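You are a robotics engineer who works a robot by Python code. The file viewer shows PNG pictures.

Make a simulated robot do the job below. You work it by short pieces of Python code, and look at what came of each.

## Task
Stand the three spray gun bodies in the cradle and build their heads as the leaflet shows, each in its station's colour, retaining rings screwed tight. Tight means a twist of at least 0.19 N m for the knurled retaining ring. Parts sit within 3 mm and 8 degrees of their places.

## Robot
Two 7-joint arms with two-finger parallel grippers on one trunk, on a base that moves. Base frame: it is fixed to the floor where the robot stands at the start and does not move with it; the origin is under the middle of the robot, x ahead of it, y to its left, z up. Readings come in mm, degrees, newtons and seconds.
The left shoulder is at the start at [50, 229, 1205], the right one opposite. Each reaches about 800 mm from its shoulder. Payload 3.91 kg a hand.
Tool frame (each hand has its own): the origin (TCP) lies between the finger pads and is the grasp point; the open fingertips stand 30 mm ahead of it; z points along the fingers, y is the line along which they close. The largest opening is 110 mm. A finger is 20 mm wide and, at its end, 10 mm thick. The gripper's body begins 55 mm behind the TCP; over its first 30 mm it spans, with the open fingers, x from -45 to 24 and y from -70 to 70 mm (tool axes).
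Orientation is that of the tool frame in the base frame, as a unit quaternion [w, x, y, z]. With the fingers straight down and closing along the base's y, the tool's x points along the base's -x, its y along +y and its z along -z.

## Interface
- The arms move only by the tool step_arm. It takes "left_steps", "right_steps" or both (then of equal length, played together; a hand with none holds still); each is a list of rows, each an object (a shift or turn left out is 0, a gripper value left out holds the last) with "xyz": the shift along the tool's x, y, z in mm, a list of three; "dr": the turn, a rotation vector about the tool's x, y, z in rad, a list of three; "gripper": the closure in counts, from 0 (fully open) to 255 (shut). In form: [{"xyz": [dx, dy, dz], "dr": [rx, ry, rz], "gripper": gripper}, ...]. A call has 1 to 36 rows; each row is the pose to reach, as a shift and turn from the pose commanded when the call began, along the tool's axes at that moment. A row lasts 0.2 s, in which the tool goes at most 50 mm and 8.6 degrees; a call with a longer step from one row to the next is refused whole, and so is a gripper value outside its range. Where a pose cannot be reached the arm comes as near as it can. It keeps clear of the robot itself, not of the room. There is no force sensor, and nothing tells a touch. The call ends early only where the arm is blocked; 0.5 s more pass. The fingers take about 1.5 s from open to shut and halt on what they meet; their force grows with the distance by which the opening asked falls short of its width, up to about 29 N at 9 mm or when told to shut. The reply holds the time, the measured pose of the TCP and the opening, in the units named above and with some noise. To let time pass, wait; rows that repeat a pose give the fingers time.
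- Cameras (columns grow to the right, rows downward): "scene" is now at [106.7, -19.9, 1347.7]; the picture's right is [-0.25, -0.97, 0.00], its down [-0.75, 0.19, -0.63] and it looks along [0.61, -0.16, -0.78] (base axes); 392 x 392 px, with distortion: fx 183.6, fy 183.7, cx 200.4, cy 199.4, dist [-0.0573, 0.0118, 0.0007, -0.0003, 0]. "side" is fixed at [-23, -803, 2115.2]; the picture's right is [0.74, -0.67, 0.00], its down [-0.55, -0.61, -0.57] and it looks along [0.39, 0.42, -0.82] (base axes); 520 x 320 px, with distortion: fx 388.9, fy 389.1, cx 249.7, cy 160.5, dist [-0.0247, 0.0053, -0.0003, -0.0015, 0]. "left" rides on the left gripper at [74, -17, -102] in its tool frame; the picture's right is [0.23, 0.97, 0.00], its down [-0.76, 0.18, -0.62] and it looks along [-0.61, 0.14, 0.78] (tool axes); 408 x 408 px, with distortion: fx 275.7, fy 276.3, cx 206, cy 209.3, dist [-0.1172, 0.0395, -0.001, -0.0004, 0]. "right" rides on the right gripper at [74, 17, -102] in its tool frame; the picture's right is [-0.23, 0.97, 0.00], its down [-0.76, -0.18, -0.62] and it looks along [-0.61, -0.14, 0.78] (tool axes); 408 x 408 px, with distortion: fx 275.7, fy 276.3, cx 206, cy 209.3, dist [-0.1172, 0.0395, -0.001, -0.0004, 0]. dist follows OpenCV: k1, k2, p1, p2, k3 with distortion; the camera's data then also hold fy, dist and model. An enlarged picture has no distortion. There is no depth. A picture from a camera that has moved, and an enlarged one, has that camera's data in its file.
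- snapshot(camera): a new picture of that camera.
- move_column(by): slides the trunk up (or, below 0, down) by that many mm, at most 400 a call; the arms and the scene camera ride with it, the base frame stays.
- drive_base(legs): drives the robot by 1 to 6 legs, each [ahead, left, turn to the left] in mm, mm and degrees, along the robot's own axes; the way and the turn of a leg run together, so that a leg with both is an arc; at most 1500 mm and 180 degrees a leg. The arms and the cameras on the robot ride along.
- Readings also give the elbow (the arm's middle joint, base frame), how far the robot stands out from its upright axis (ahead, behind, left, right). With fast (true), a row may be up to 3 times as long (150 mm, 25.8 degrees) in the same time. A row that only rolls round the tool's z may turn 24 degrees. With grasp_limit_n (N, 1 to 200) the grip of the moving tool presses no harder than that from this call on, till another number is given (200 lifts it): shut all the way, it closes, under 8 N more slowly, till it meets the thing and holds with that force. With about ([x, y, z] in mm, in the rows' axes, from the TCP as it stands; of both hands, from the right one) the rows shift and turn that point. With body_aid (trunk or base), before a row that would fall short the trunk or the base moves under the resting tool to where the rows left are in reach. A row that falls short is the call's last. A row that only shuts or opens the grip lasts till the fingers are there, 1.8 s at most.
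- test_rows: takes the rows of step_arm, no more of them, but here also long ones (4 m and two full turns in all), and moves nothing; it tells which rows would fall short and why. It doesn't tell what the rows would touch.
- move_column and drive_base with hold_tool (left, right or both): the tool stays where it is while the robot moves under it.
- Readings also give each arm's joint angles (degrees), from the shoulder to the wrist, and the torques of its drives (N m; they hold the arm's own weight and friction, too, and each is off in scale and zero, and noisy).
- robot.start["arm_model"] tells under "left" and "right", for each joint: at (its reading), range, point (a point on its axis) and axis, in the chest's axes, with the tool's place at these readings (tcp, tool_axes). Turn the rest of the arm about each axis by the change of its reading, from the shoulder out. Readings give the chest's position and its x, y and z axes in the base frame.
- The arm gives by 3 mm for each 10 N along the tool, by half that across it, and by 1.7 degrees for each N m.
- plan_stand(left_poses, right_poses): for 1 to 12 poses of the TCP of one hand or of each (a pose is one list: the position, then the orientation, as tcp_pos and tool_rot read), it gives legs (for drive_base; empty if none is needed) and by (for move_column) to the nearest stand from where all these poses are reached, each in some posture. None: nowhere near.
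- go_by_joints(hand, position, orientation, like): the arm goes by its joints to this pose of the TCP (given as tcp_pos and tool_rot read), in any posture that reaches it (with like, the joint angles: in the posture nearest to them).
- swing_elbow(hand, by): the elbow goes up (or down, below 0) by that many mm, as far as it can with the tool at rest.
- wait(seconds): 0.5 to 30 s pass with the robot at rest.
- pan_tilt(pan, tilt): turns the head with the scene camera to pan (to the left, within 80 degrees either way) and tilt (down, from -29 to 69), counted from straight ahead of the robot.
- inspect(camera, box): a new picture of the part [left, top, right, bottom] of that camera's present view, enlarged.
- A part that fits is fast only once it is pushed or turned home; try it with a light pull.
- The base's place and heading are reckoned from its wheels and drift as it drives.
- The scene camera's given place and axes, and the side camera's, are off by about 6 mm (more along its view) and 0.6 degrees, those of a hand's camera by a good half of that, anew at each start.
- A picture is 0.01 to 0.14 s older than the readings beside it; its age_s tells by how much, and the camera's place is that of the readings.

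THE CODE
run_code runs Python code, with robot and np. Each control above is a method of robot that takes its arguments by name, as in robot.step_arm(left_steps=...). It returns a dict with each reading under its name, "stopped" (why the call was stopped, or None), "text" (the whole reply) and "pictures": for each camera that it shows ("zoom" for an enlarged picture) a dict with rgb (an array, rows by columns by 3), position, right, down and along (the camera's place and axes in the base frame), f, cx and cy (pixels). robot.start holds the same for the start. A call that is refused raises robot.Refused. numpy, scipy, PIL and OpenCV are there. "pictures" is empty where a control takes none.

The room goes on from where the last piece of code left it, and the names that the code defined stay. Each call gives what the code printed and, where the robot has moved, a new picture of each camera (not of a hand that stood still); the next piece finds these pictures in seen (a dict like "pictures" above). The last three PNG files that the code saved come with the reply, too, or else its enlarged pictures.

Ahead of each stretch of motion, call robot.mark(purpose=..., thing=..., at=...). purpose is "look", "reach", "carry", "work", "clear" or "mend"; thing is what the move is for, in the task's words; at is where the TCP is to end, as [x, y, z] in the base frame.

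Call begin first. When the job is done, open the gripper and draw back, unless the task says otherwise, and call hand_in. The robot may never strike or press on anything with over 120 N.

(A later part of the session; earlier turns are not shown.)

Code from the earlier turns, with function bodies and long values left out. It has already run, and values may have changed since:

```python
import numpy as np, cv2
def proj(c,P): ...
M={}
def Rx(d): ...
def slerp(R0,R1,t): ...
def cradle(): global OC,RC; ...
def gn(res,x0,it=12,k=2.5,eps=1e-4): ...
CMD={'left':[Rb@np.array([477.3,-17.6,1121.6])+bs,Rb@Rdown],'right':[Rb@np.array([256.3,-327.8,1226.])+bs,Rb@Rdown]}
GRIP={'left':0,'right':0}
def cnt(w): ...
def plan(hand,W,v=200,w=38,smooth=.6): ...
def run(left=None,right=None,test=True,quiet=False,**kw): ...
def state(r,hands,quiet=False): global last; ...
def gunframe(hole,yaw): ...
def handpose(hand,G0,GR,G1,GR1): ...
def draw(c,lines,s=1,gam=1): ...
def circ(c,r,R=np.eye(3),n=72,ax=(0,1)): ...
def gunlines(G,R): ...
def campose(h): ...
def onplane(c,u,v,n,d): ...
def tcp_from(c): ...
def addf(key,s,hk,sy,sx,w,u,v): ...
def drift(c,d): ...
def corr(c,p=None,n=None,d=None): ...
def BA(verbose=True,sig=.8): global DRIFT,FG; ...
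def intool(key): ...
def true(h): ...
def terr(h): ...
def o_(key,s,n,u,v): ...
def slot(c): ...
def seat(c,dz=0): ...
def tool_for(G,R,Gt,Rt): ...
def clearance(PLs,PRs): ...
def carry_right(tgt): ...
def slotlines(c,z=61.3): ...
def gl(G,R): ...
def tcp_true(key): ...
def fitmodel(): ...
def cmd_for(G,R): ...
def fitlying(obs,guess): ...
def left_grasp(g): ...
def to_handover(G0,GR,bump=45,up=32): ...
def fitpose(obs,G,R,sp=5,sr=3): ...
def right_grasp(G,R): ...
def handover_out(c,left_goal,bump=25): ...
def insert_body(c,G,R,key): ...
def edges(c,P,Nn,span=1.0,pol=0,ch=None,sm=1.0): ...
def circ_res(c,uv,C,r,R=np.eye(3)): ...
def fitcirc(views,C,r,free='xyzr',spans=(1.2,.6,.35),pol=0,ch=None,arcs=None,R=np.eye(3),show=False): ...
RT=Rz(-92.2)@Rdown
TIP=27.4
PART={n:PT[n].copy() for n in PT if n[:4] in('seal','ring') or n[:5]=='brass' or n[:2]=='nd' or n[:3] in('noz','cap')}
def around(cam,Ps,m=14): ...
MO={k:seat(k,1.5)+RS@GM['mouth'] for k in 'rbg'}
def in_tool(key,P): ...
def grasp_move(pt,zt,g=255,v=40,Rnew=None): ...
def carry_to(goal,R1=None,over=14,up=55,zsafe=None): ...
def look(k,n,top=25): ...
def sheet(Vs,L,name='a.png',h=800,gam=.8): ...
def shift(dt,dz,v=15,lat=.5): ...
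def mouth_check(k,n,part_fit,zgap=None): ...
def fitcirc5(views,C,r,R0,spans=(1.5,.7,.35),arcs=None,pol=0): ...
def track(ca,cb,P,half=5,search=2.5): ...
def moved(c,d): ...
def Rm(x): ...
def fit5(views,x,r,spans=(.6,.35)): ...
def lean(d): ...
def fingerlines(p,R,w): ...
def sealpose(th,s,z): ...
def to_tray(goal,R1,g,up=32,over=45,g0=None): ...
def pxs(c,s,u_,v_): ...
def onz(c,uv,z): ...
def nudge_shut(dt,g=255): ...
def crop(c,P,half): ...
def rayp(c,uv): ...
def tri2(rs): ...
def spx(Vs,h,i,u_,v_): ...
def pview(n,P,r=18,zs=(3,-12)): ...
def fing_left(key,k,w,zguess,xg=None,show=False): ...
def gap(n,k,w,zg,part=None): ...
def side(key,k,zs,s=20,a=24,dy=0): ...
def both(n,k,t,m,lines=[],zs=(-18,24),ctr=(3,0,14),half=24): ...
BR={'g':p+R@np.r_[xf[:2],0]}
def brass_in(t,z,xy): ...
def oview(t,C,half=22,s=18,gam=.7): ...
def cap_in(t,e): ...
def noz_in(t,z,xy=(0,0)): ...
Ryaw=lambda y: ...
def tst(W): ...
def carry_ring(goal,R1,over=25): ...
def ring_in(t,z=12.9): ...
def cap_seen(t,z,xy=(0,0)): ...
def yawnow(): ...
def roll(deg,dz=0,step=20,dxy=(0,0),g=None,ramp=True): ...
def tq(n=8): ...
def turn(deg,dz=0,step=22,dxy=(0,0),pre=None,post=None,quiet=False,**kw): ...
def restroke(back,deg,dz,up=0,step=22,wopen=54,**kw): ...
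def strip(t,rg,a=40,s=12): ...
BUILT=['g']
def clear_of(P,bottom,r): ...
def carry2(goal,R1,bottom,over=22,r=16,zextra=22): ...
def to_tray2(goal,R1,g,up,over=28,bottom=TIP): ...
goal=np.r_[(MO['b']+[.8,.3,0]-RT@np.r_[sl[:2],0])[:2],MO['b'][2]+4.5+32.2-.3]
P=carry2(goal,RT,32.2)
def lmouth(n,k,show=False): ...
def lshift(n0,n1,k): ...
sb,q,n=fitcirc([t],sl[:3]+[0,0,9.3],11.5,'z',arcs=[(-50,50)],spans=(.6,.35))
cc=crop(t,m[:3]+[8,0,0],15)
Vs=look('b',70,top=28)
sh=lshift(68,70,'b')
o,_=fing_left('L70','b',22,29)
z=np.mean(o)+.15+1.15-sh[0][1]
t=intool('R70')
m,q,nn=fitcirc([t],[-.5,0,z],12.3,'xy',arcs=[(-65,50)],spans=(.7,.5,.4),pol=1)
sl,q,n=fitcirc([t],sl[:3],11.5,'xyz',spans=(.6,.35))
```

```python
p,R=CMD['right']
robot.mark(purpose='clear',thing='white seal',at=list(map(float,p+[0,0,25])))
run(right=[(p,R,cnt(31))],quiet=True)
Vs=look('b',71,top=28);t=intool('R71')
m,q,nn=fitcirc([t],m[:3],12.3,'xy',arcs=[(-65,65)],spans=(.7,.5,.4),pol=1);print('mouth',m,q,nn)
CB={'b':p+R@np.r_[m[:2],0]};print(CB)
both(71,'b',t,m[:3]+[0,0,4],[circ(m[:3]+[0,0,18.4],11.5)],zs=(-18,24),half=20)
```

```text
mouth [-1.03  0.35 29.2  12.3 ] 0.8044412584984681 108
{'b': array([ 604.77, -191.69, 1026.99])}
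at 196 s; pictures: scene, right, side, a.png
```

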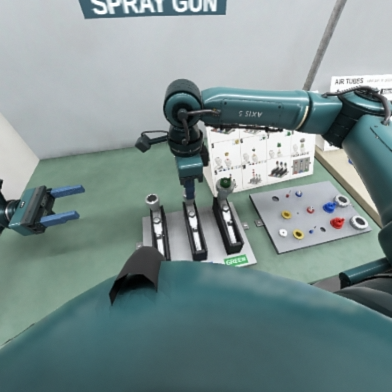

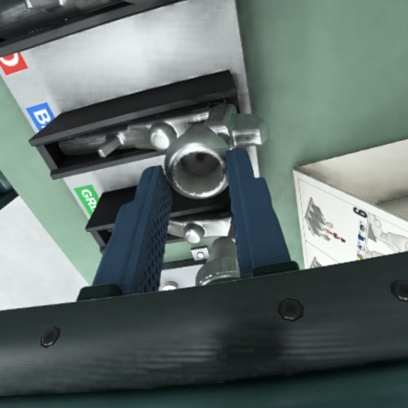

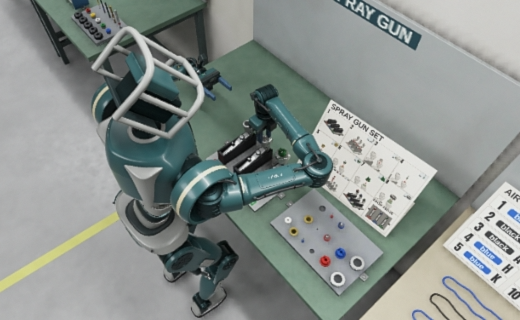

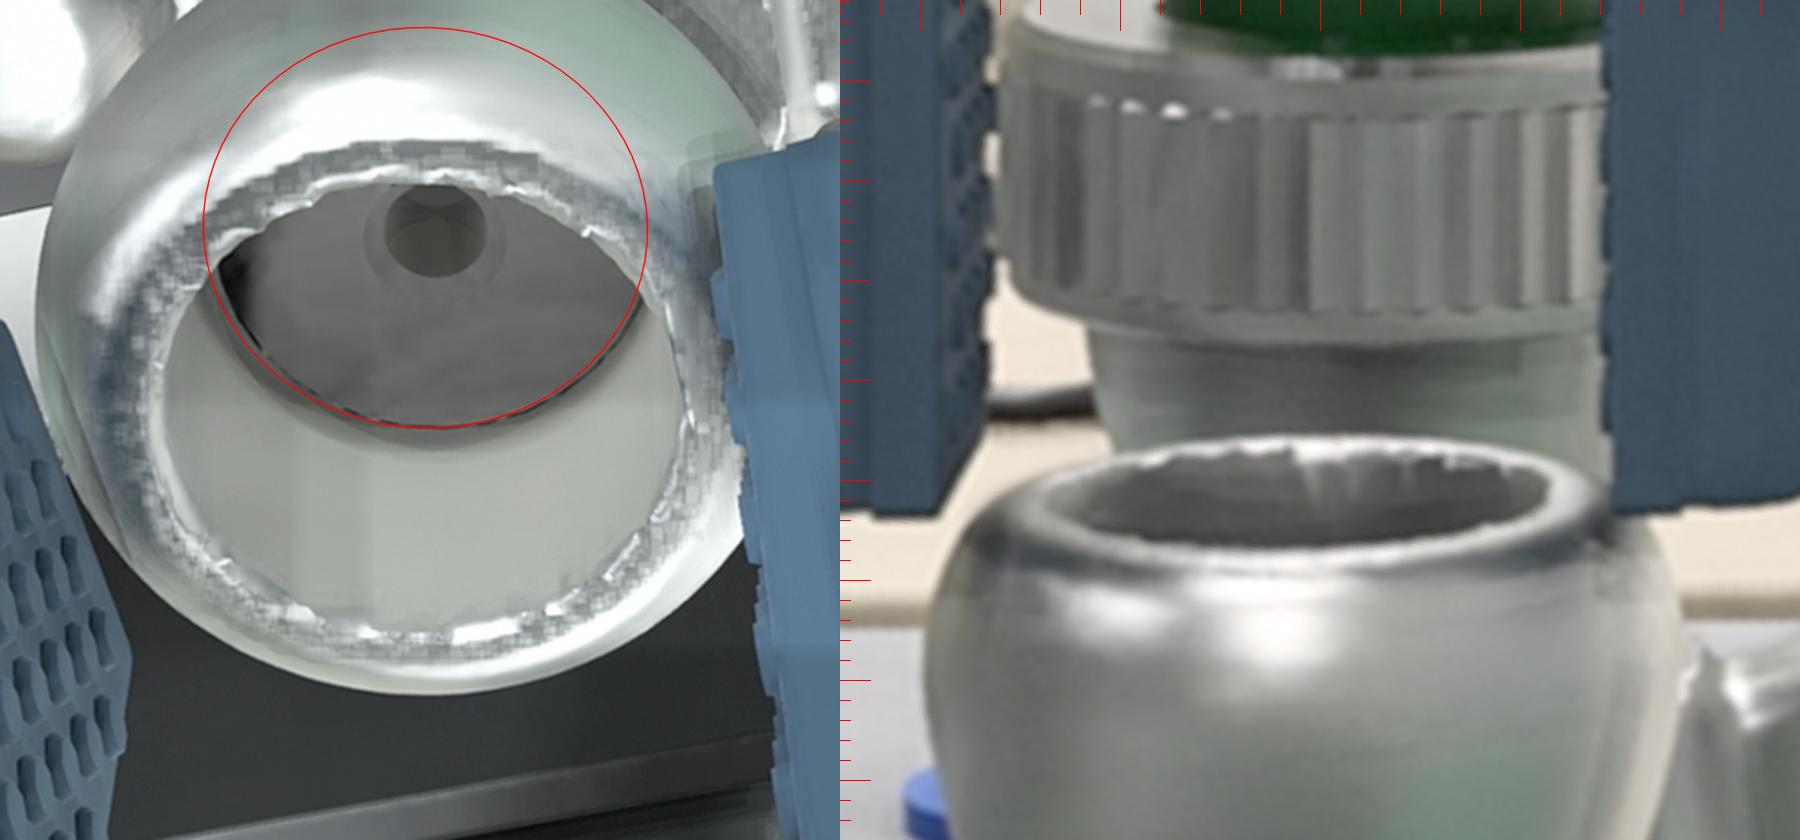

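```python
goal=PART['ndB']+[0,0,-15.6+TIP]+[.5,1.2,0]
robot.mark(purpose='reach',thing='blue needle',at=list(map(float,goal)))
P=to_tray2(goal,RT,cnt(22),up=24,over=42);print(len(P))
run(right=P);terr('right')
def needle_view(n,key):
    M['R%d'%n]=around('right',[PART[key]+d for d in([12,12,5],[-12,-12,5],[12,12,-40],[-12,-12,-40],[-12,12,-40],[12,-12,5])],4);return intool('R%d'%n)
t=needle_view(72,'ndB');e=in_tool('R72',PART['ndB']);print(e)
xc,q,n=fitcirc([t],e+[.4,0,28],4.43,'xy',arcs=[(110,250)],spans=(1.5,.7,.35));print('collar',xc,q,n)
sheet([t,t],([],[circ(xc[:3],4.43),[xc[:3]-[0,0,28]]]),'a.png',h=800)
```

```text
clearance over built heads [18.2]
17
t 199.8 right cmd [ 467.47 -530.75  915.34] err [-0.57 -1.05 -0.64] [-0.08  0.08  0.26] w 21.9 q [  68   99  -91  128 -102   70  -57] elb [217.0, -658.2, 1213.1] tq [3.01, 4.58, 4.52, 0.8, 0.0, -0.08, 0.05] chest z 1202.4
right cam err [-2.74 -0.67  0.1 ] [-0.04  0.25  0.16]
[-0.44  2.31 11.89]
collar [ 0.35  1.5  39.89  4.43] 0.33707239831885805 94
at 200 s; pictures: scene, right, side, a.png
```

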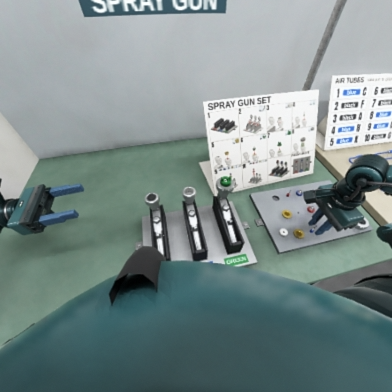

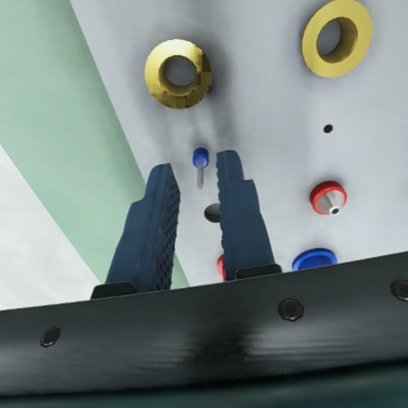

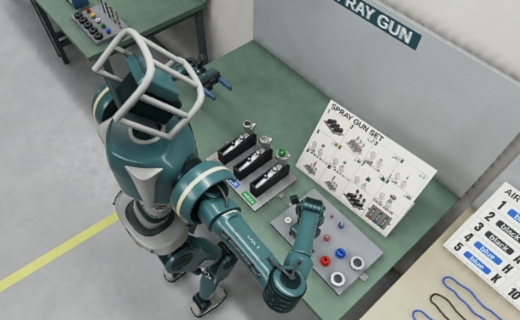

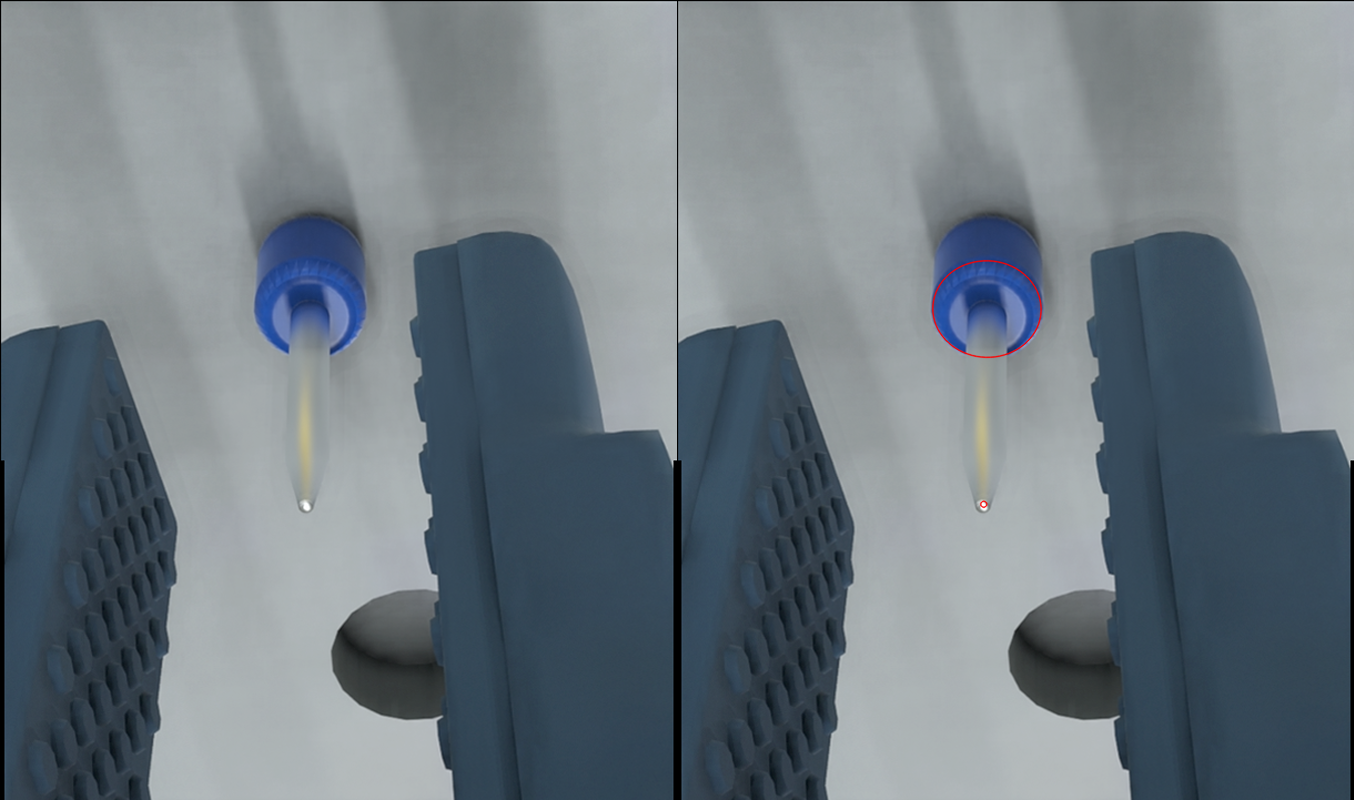

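```python
run(right=nudge_shut([0,1.3,0]),grasp_limit_n=12)
t=needle_view(73,'ndB');xc,q,n=fitcirc([t],[.4,0,39.9],4.43,'xy',arcs=[(-100,100)],spans=(1.5,.7,.35));print('collar',xc,q,n)
assert 1<last['right_width']<2.6 and q<1
goal=np.r_[(CB['b']+[.2,.2,0]-RT@np.r_[xc[:2],0])[:2],MO['b'][2]+58+1]
robot.mark(purpose='carry',thing='blue needle',at=list(map(float,np.r_[goal[:2],1031])))
run(right=carry2(goal,RT,58,r=5,zextra=16));terr('right')
Vs=look('b',74,top=36);sh=lshift(68,74,'b');print('left view shift',sh)
o,_=fing_left('L74','b',1.8,58);z=np.mean(o)+.15+1.15-sh[0][1];t=intool('R74');print(o,z)
def hole_in(t,z):
    m,q,nn=fitcirc([t],[0,0,z],12.3,'xy',arcs=[(-100,100)],spans=(1.8,.8,.4),pol=1);print('mouth',m,q,nn)
    h,q,n=fitcirc([t],m[:3]+[0,0,19.1],2.63,'xy',spans=(1.2,.6,.35),pol=1);print('hole',h,q,n)
    e,q,n=fitcirc([t],[.3,0,58],2,'xy',arcs=[(-80,80)],spans=(1,.5,.35));print('end',e,q,n)
    c,q,n=fitcirc([t],[.5,0,39.9],4.43,'xy',arcs=[(-100,100)],spans=(1.,.6,.35));print('collar',c,q,n)
    return m[:3],h[:3],e[:3],c[:3]
m,h,e,c=hole_in(t,z)
both(74,'b',t,m+[0,0,8],[circ(m,12.3),circ(h,2.63),circ(e,2),circ(c,4.43)],zs=(-10,34),half=18)
```

```text
t 201.5 right cmd [ 468.76 -530.8   915.34] err [-0.56 -1.9   0.96] [-0.08  0.08  0.26] w 2.1 q [  68   98  -91  127 -102   70  -57] elb [220.1, -660.4, 1210.5] tq [3.42, 4.67, 4.6, 0.62, 0.08, -0.04, 0.03] chest z 1202.4
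collar [-0.71  0.08 39.9   4.43] 0.875406015163105 73
clearance over built heads [14.1]
t 205.4 right cmd [ 604.92 -190.77 1056.09] err [-2.62 -0.03  0.21] [-0.08  0.08  0.26] w 1.9 q [ 91  28 -83 106 -87  97 -10] elb [523.9, -478.8, 1209.5] tq [11.74, 0.46, 5.77, -0.21, 0.0, -0.05, 0.07] chest z 1203.0
right cam err [-2.96  0.09  0.3 ] [0.09 0.28 0.15]
left view shift (array([0., 0.]), 1.0)
[np.float64(57.9999999999998), np.float64(58.299999999999805)] 59.449999999999804
mouth [-0.44  0.27 59.45 12.3 ] 1.383180635600602 89
hole [-1.16  1.28 78.55  2.63] 0.5152545522663863 120
end [ 0.36 -0.16 58.    2.  ] 0.5380361348252771 120
collar [-0.59  0.08 39.9   4.43] 1.0257465274346935 97
at 205 s; pictures: scene, right, side, a.png
```

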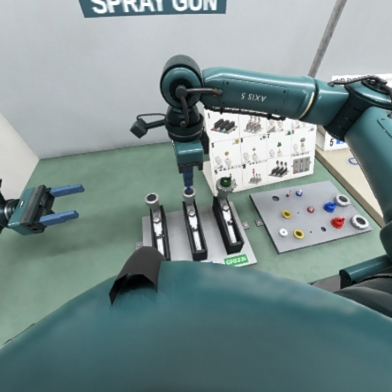

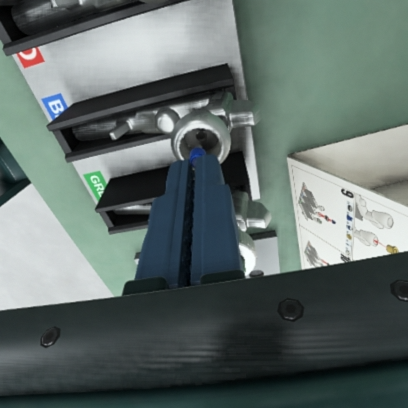

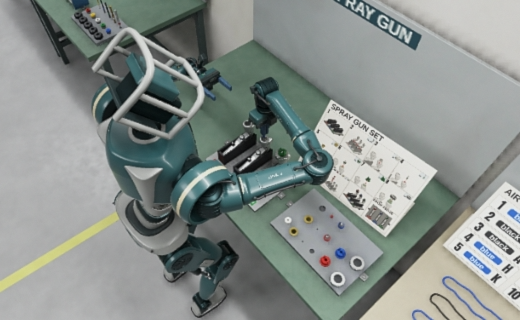

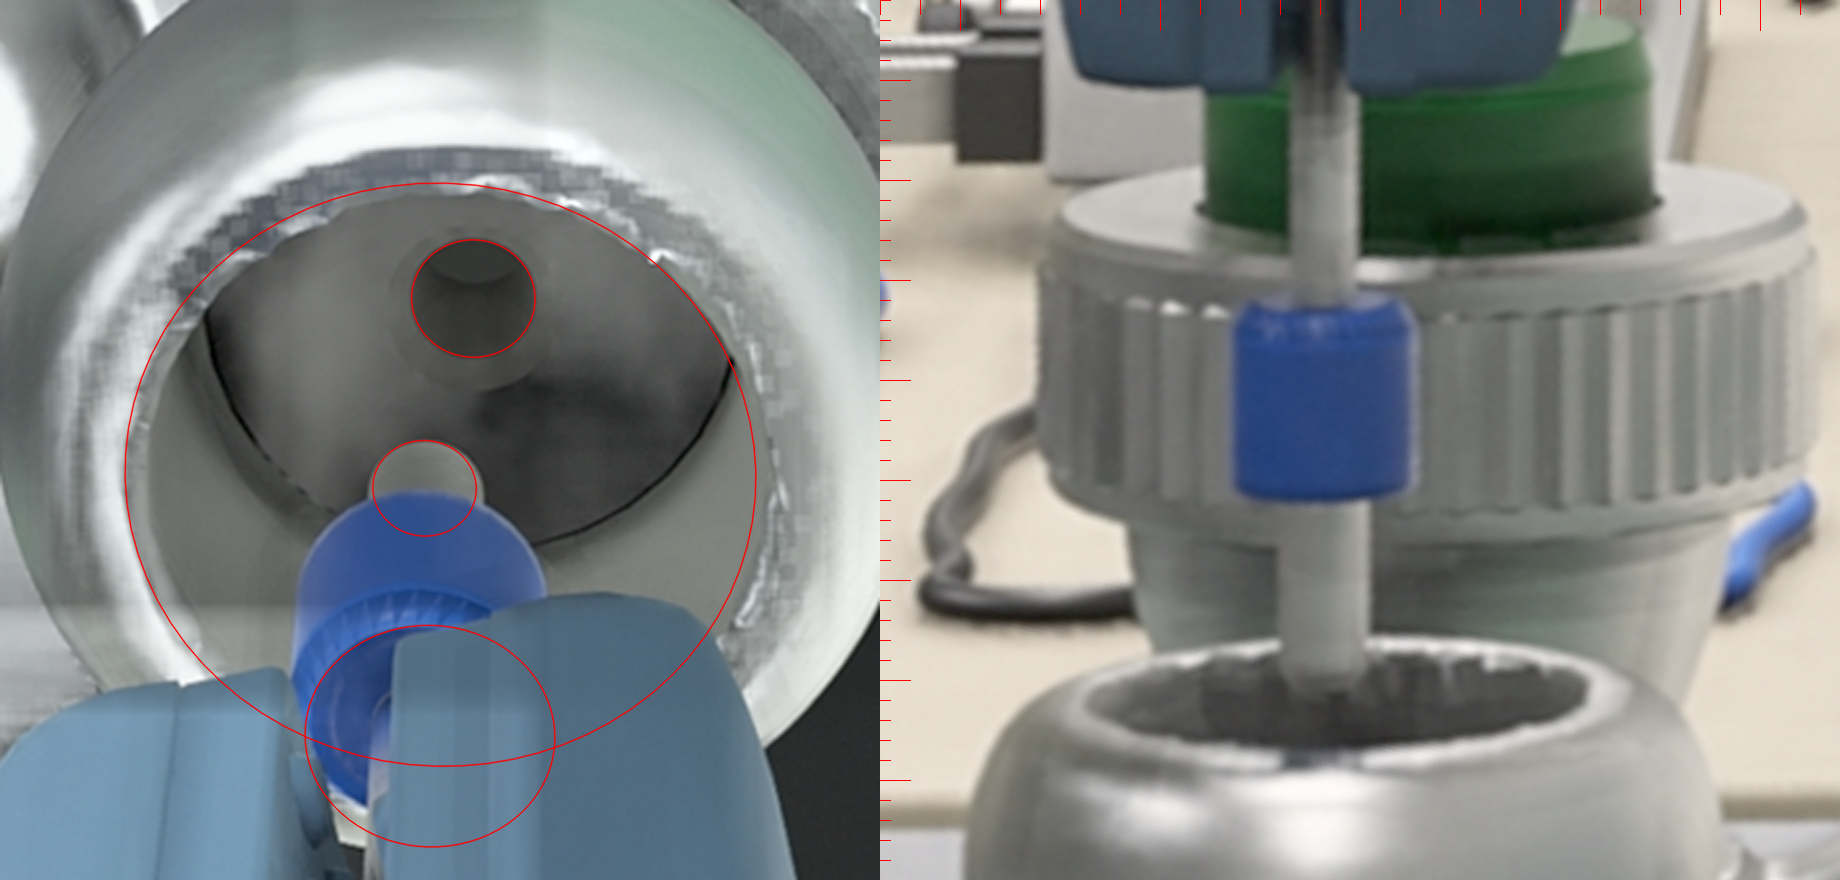

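```python
run(right=shift([-1.3,1.2],27.0,v=28,lat=.3));e_,_=terr('right')
Vs=look('b',75,top=30);sh=lshift(68,75,'b');print('left view shift',sh)
o,_=fing_left('L75','b',1.8,31.5);z=np.mean(o)+.15+1.15-sh[0][1];t=intool('R75');print(o,z)
both(75,'b',t,[0,0,z+8],[circ(np.array([.9,0,39.9]),4.43)],zs=(-10,34),half=18)
```

```text
t 207.1 right cmd [ 606.07 -192.12 1029.09] err [-1.97 -0.78  1.01] [-0.08  0.08  0.26] w 1.9 q [ 88  29 -84 107 -90  95 -10] elb [522.0, -480.2, 1195.5] tq [11.78, 1.27, 5.59, -0.05, 0.0, -0.01, 0.03] chest z 1203.0
right cam err [-2.17 -1.3  -0.27] [0.04 0.2  0.3 ]
left view shift (array([0.05, 0.15]), 0.99)
[np.float64(31.299999999999798), np.float64(31.3999999999998)] 32.4999999999998
at 207 s; pictures: scene, right, side, a.png
```

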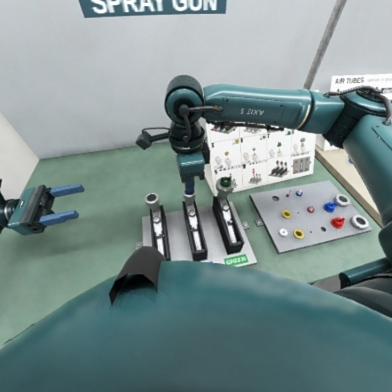

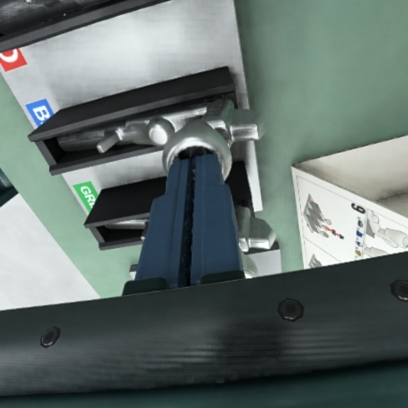

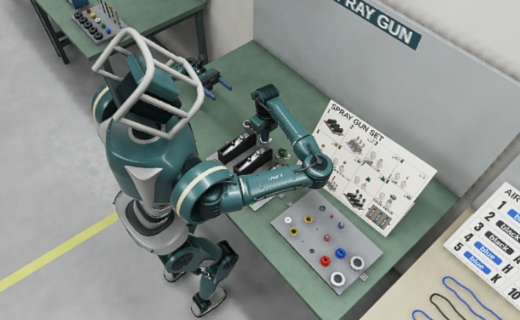

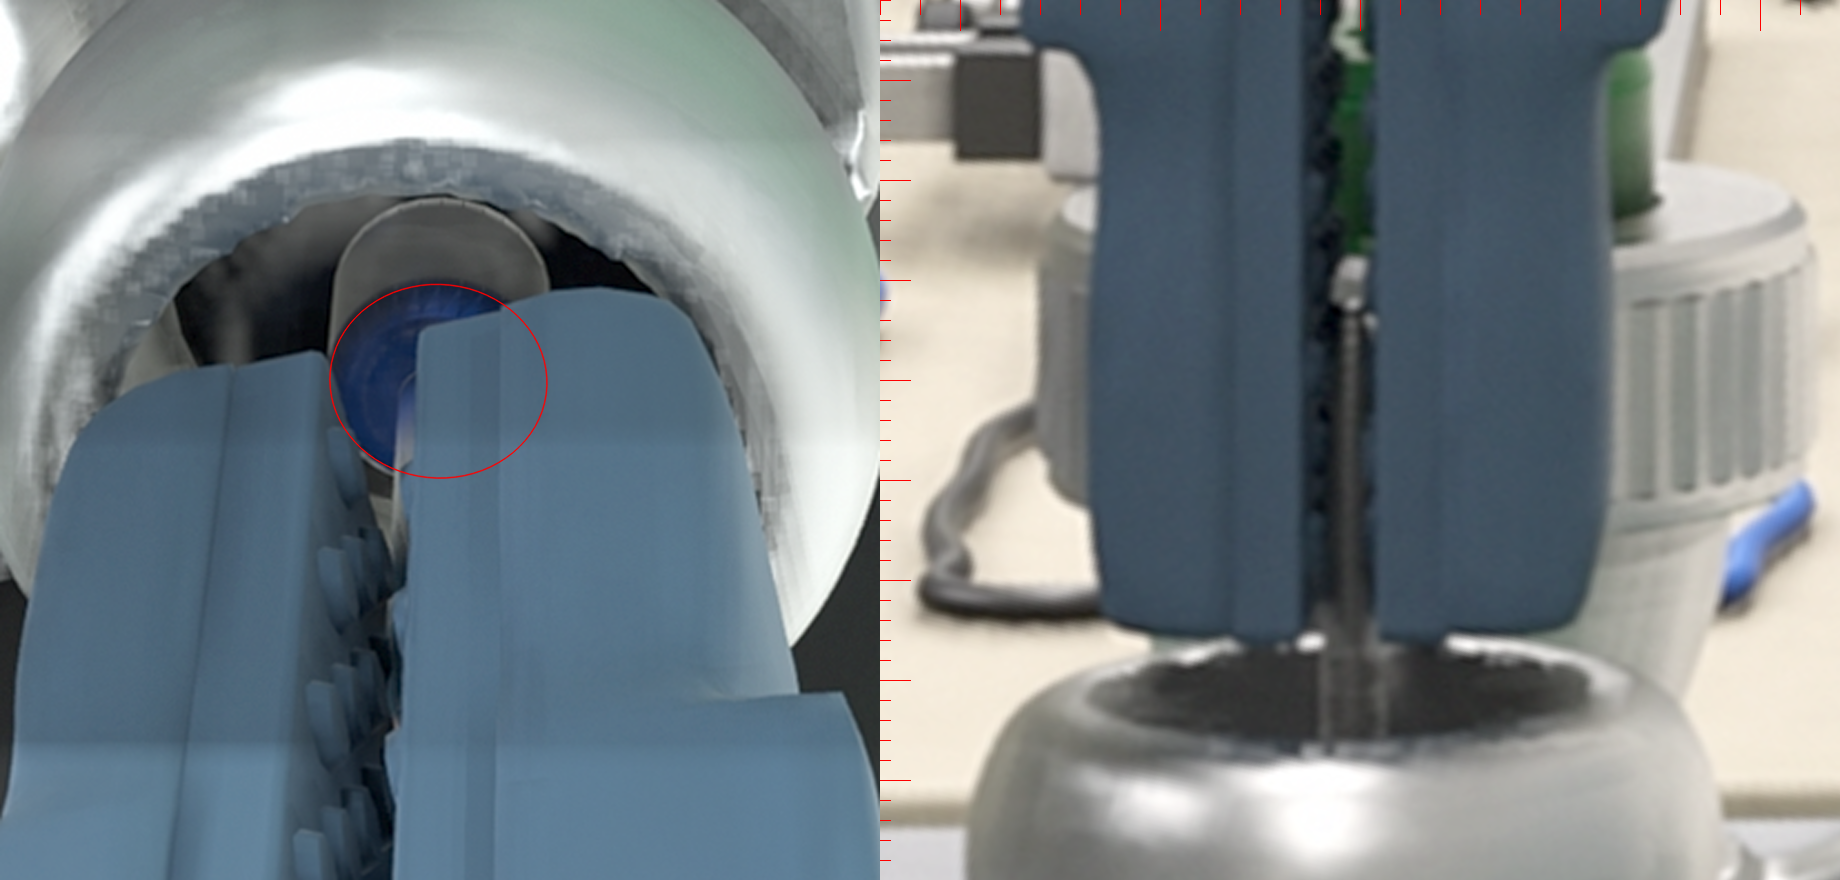

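```python
p,R=CMD['right']
robot.mark(purpose='clear',thing='blue needle',at=list(map(float,p+[0,0,24])))
run(right=[(p,R,cnt(16))],quiet=True,grasp_limit_n=200)
Vs=look('b',76,top=30);t=intool('R76');both(76,'b',t,[0,0,z+8],[],zs=(-10,34),half=18)
goal=PART['brass2']+[0,0,-5.5+TIP]+[1,1.3,.3]
robot.mark(purpose='reach',thing='brass seat',at=list(map(float,goal)))
P=to_tray2(goal,RT,cnt(44),up=24,over=42);print(len(P))
run(right=P);terr('right')
t=pview(77,PART['brass2']);e=in_tool('R77',PART['brass2']);print(e)
xf,q,n=fitcirc([t],e,15.5,'xyz',spans=(1.5,.7,.35));print(xf,q,n)
sheet([t,t],([],[circ(xf[:3],xf[3])]),'b.png',h=700)
```

```text
clearance over built heads [18.1]
16
t 211.2 right cmd [ 541.72 -488.43  896.63] err [ 0.28 -0.17 -0.93] [-0.08  0.08  0.42] w 44.0 q [  67   80  -89  117 -103   73  -50] elb [307.5, -652.3, 1180.8] tq [6.27, 4.45, 5.04, 0.98, 0.02, -0.08, 0.06] chest z 1207.3
right cam err [-1.39 -2.63 -1.25] [-0.01  0.2   0.17]
[ 1.35  0.42 20.95]
[ 0.37 -0.29 21.71 15.5 ] 0.29596786738147723 119
at 211 s; pictures: scene, right, side, a.png, b.png
```

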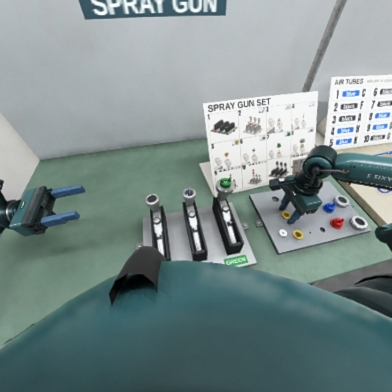

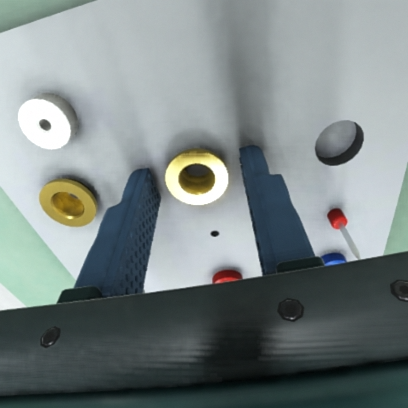

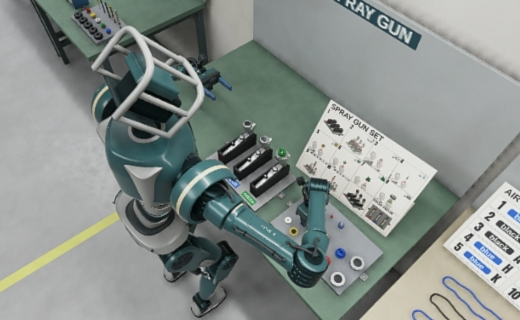

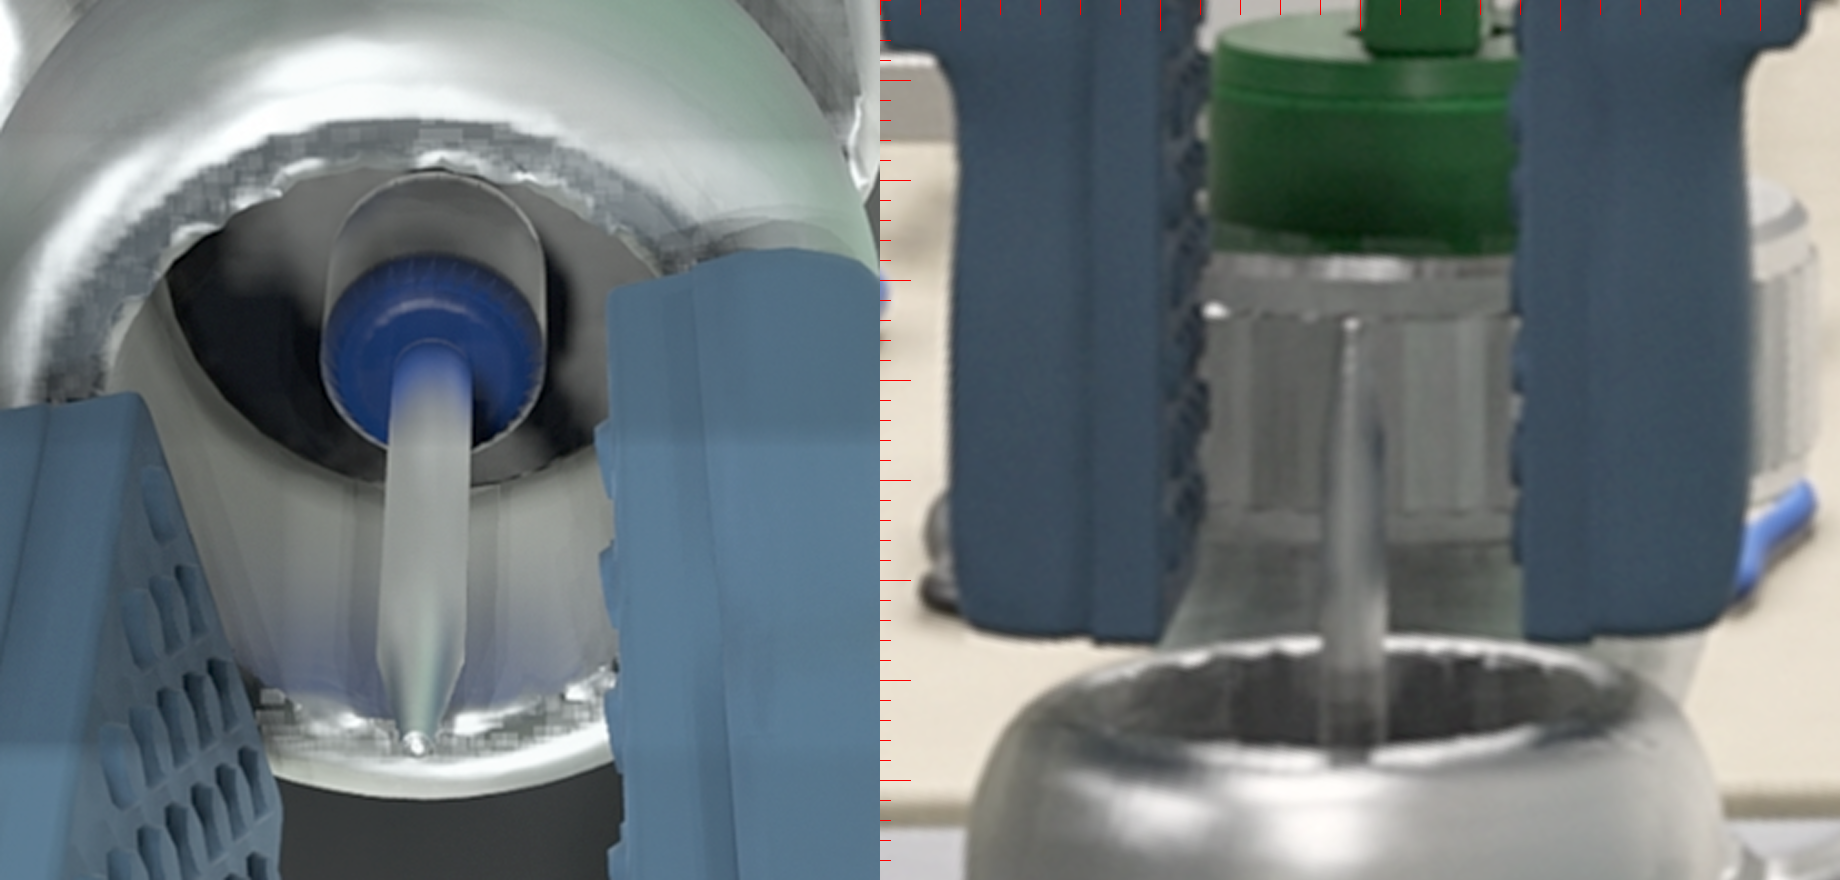

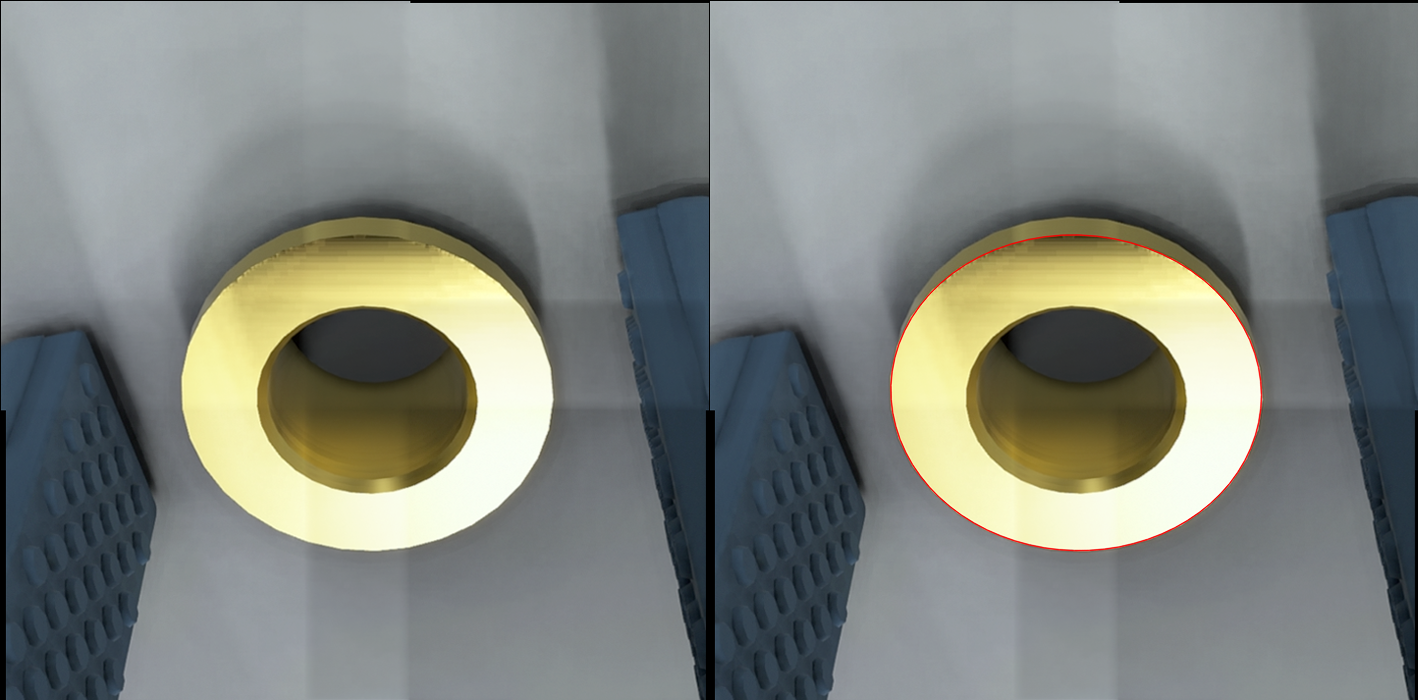

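```python
p,R=CMD['right'];run(right=[(p,R,255)])
t=pview(78,PART['brass2']);xf,q,n=fitcirc([t],xf[:3],15.5,'xyz',spans=(1.,.6,.35));print(xf,q,n)
assert 28.5<last['right_width']<30.5
goal=np.r_[(np.array([604.9,-191.3,0])-RT@np.r_[xf[:2],0])[:2],MO['b'][2]+3+xf[2]+17.1]
robot.mark(purpose='carry',thing='brass seat',at=list(map(float,np.r_[goal[:2],1025])))
P=carry2(goal,RT,39,over=30,zextra=18)
print([np.round(x[0]-[goal[0],goal[1],997+39]).tolist() for x in P[-7:]])
run(right=P);terr('right')
def at_mouth(n,k,w,zg,ref,dzl,arc=(-65,55)):
    Vs=look(k,n,top=28);sh=lshift(ref,n,k);o,_=fing_left('L%d'%n,k,w,zg);z=np.mean(o)+.15+dzl-sh[0][1];t=intool('R%d'%n)
    m,q,nn=fitcirc([t],[0,0,z],12.3,'xy',arcs=[arc],spans=(1.5,.7,.4),pol=1);print('left shift',sh,np.round(o,2),'mouth',m,round(q,2),nn)
    return t,m[:3]
t,m=at_mouth(79,'b',29.5,41,68,1.15)
xf,q,n=fitcirc([t],xf[:3],15.5,'xyz',spans=(.6,.35));print('flange',xf,q,n)
both(79,'b',t,m+[6,0,0],[circ(m,12.3)],zs=(-18,24),half=18)
```

```text
t 212.0 right cmd [ 541.72 -488.43  896.63] err [ 0.28 -0.17 -0.93] [-0.08  0.24 -0.07] w 29.9 q [  67   80  -89  117 -103   73  -50] elb [307.5, -652.3, 1180.8] tq [6.43, 4.53, 5.09, 0.97, 0.07, -0.02, 0.05] chest z 1207.3
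[ 0.37 -0.26 21.68 15.5 ] 0.30051625507125945 114
clearance over built heads [15.1]
[[-0.0, -33.0, 42.0], [0.0, -12.0, 35.0], [0.0, -1.0, 26.0], [0.0, -0.0, 18.0], [0.0, -0.0, 10.0], [0.0, -0.0, 5.0], [0.0, -0.0, 3.0]]
t 215.9 right cmd [ 605.14 -191.68 1038.87] err [ 0.06 -1.22 -1.07] [-0.08  0.24 -0.15] w 29.9 q [ 90  29 -85 106 -88  95 -10] elb [521.2, -480.4, 1200.8] tq [11.8, 1.14, 5.74, -0.59, 0.06, -0.05, 0.01] chest z 1199.0
right cam err [-0.69 -1.38 -1.49] [-0.    0.22 -0.1 ]
left shift (array([ 0.  , -0.05]), 0.99) [40.1 39.9] mouth [ 1.38 -1.21 41.35 12.3 ] 0.81 114
flange [ 0.37 -0.25 21.74 15.5 ] 0.49200122849718325 110
at 216 s; pictures: scene, right, side, a.png
```

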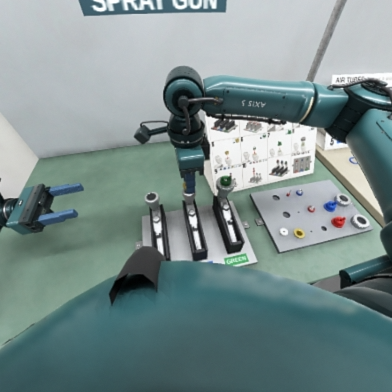

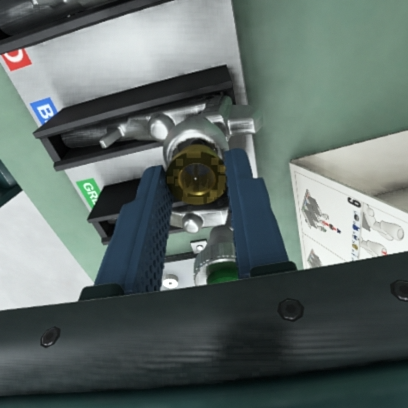

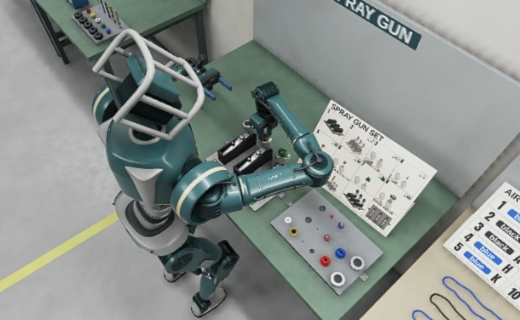

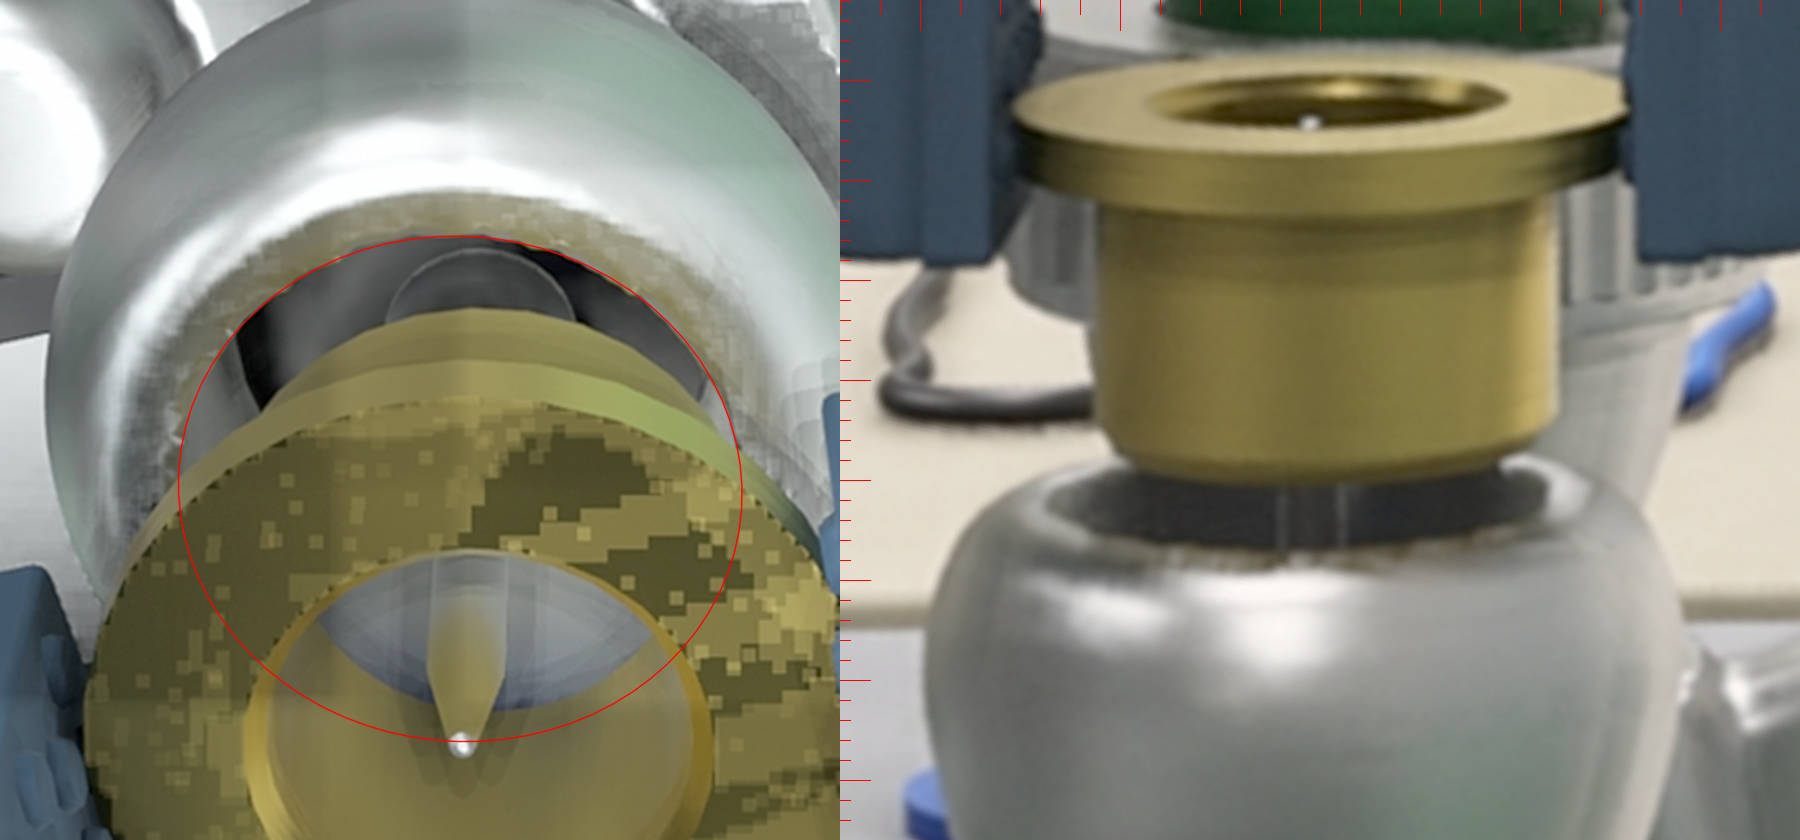

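```python
run(right=shift([1.0,-1.1],5,v=12,lat=.15));terr('right')
t,m=at_mouth(80,'b',29.5,35.5,68,1.15)
xf,q,n=fitcirc([t],xf[:3],15.5,'xyz',spans=(.6,.35));print('flange',xf,q,n)
both(80,'b',t,m+[6,0,0],[],zs=(-18,24),half=18)
```

```text
t 216.8 right cmd [ 604.08 -190.64 1033.87] err [-1.18 -1.16  1.03] [-0.08  0.24 -0.07] w 29.9 q [ 90  28 -85 107 -89  95 -10] elb [521.1, -477.3, 1200.2] tq [11.48, 0.7, 5.45, -0.51, 0.11, -0.12, 0.0] chest z 1199.0
right cam err [-1.61 -0.21  0.8 ] [ 0.02  0.27 -0.01]
left shift (array([-0.05, -0.05]), 1.0) [35.9 36.1] mouth [ 0.13  0.19 37.35 12.3 ] 1.06 106
flange [ 0.37 -0.28 21.75 15.5 ] 0.6025647687995315 113
at 217 s; pictures: scene, right, side, a.png
```

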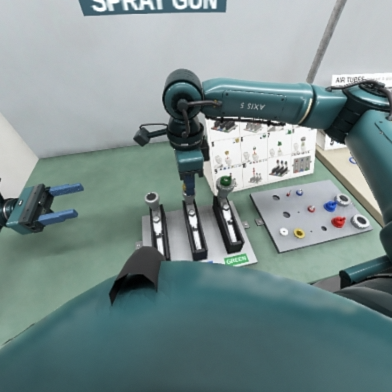

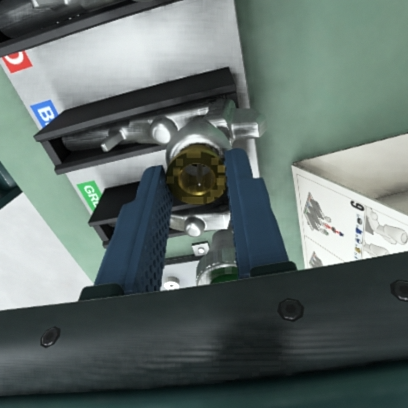

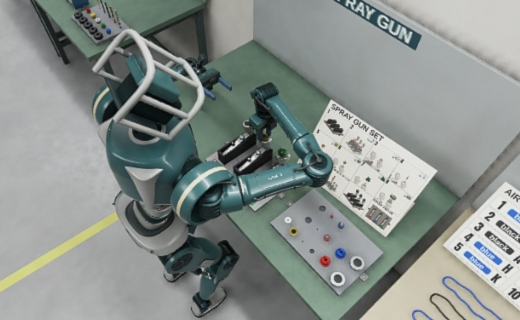

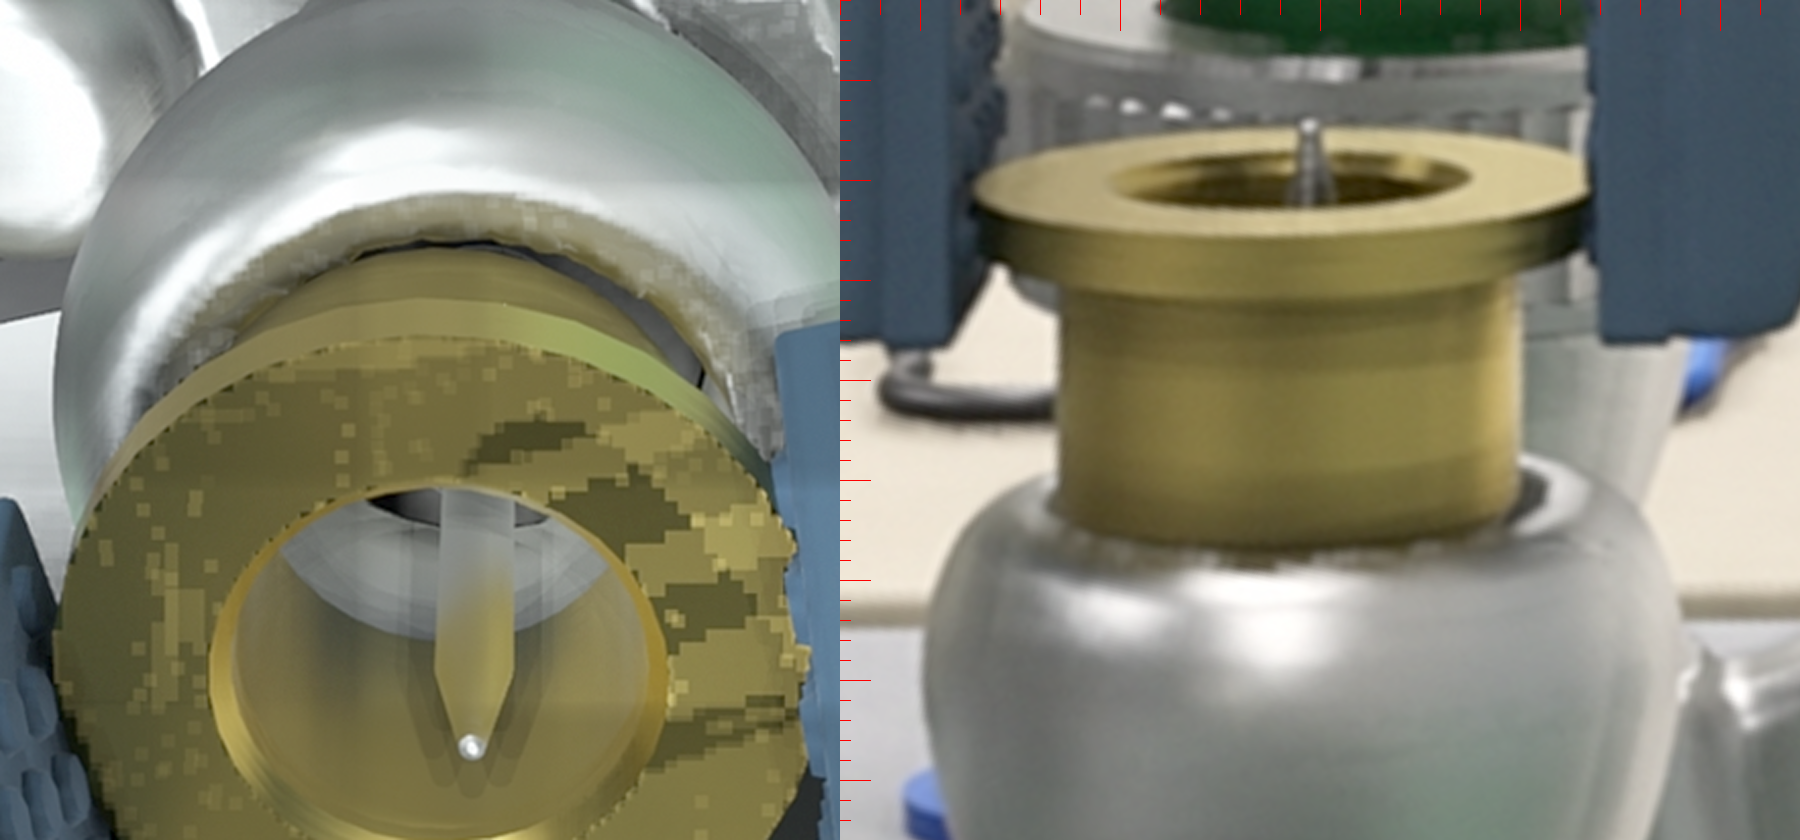

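```python
run(right=shift([-.1,.4],9,v=20,lat=.25));terr('right')
t,m=at_mouth(81,'b',29.5,27.3,68,1.15)
both(81,'b',t,[3,0,m[2]],[],zs=(-18,24),half=20)
if m[2]<30:
    p,R=CMD['right'];robot.mark(purpose='clear',thing='brass seat',at=list(map(float,p+[0,0,28])))
    run(right=[(p,R,cnt(40))],quiet=True)
    Vs=look('b',82,top=28);t=intool('R82');xf,q,n=fitcirc([t],[.4,0,m[2]-3],15.5,'xyz',spans=(1.5,.8,.35));print('flange',xf,q,n)
    both(82,'b',t,[3,0,m[2]],[circ(xf[:3],15.5)],zs=(-18,24),half=22);BR['b']=p+R@np.r_[xf[:2],0];print(BR)
```

```text
t 217.7 right cmd [ 604.48 -190.75 1024.87] err [-1.28 -0.25  2.23] [-0.08  0.24 -0.07] w 29.9 q [ 89  28 -86 107 -90  94 -10] elb [523.0, -477.8, 1196.7] tq [11.21, 1.41, 5.23, 0.01, -0.09, -0.18, 0.07] chest z 1199.0
right cam err [-1.02 -1.17 -0.37] [-0.03  0.2  -0.05]
left shift (array([-0.15,  0.  ]), 0.99) [27.1 27.3] mouth [ 0.3 -0.3 28.5 12.3] 1.37 73
flange [ 3.7   0.99 19.93 15.5 ] 1.3605804000725403 103
{'g': array([ 600.03, -286.16, 1024.88]), 'b': array([ 605.61, -187.09, 1024.87])}
at 218 s; pictures: scene, right, side, a.png
```

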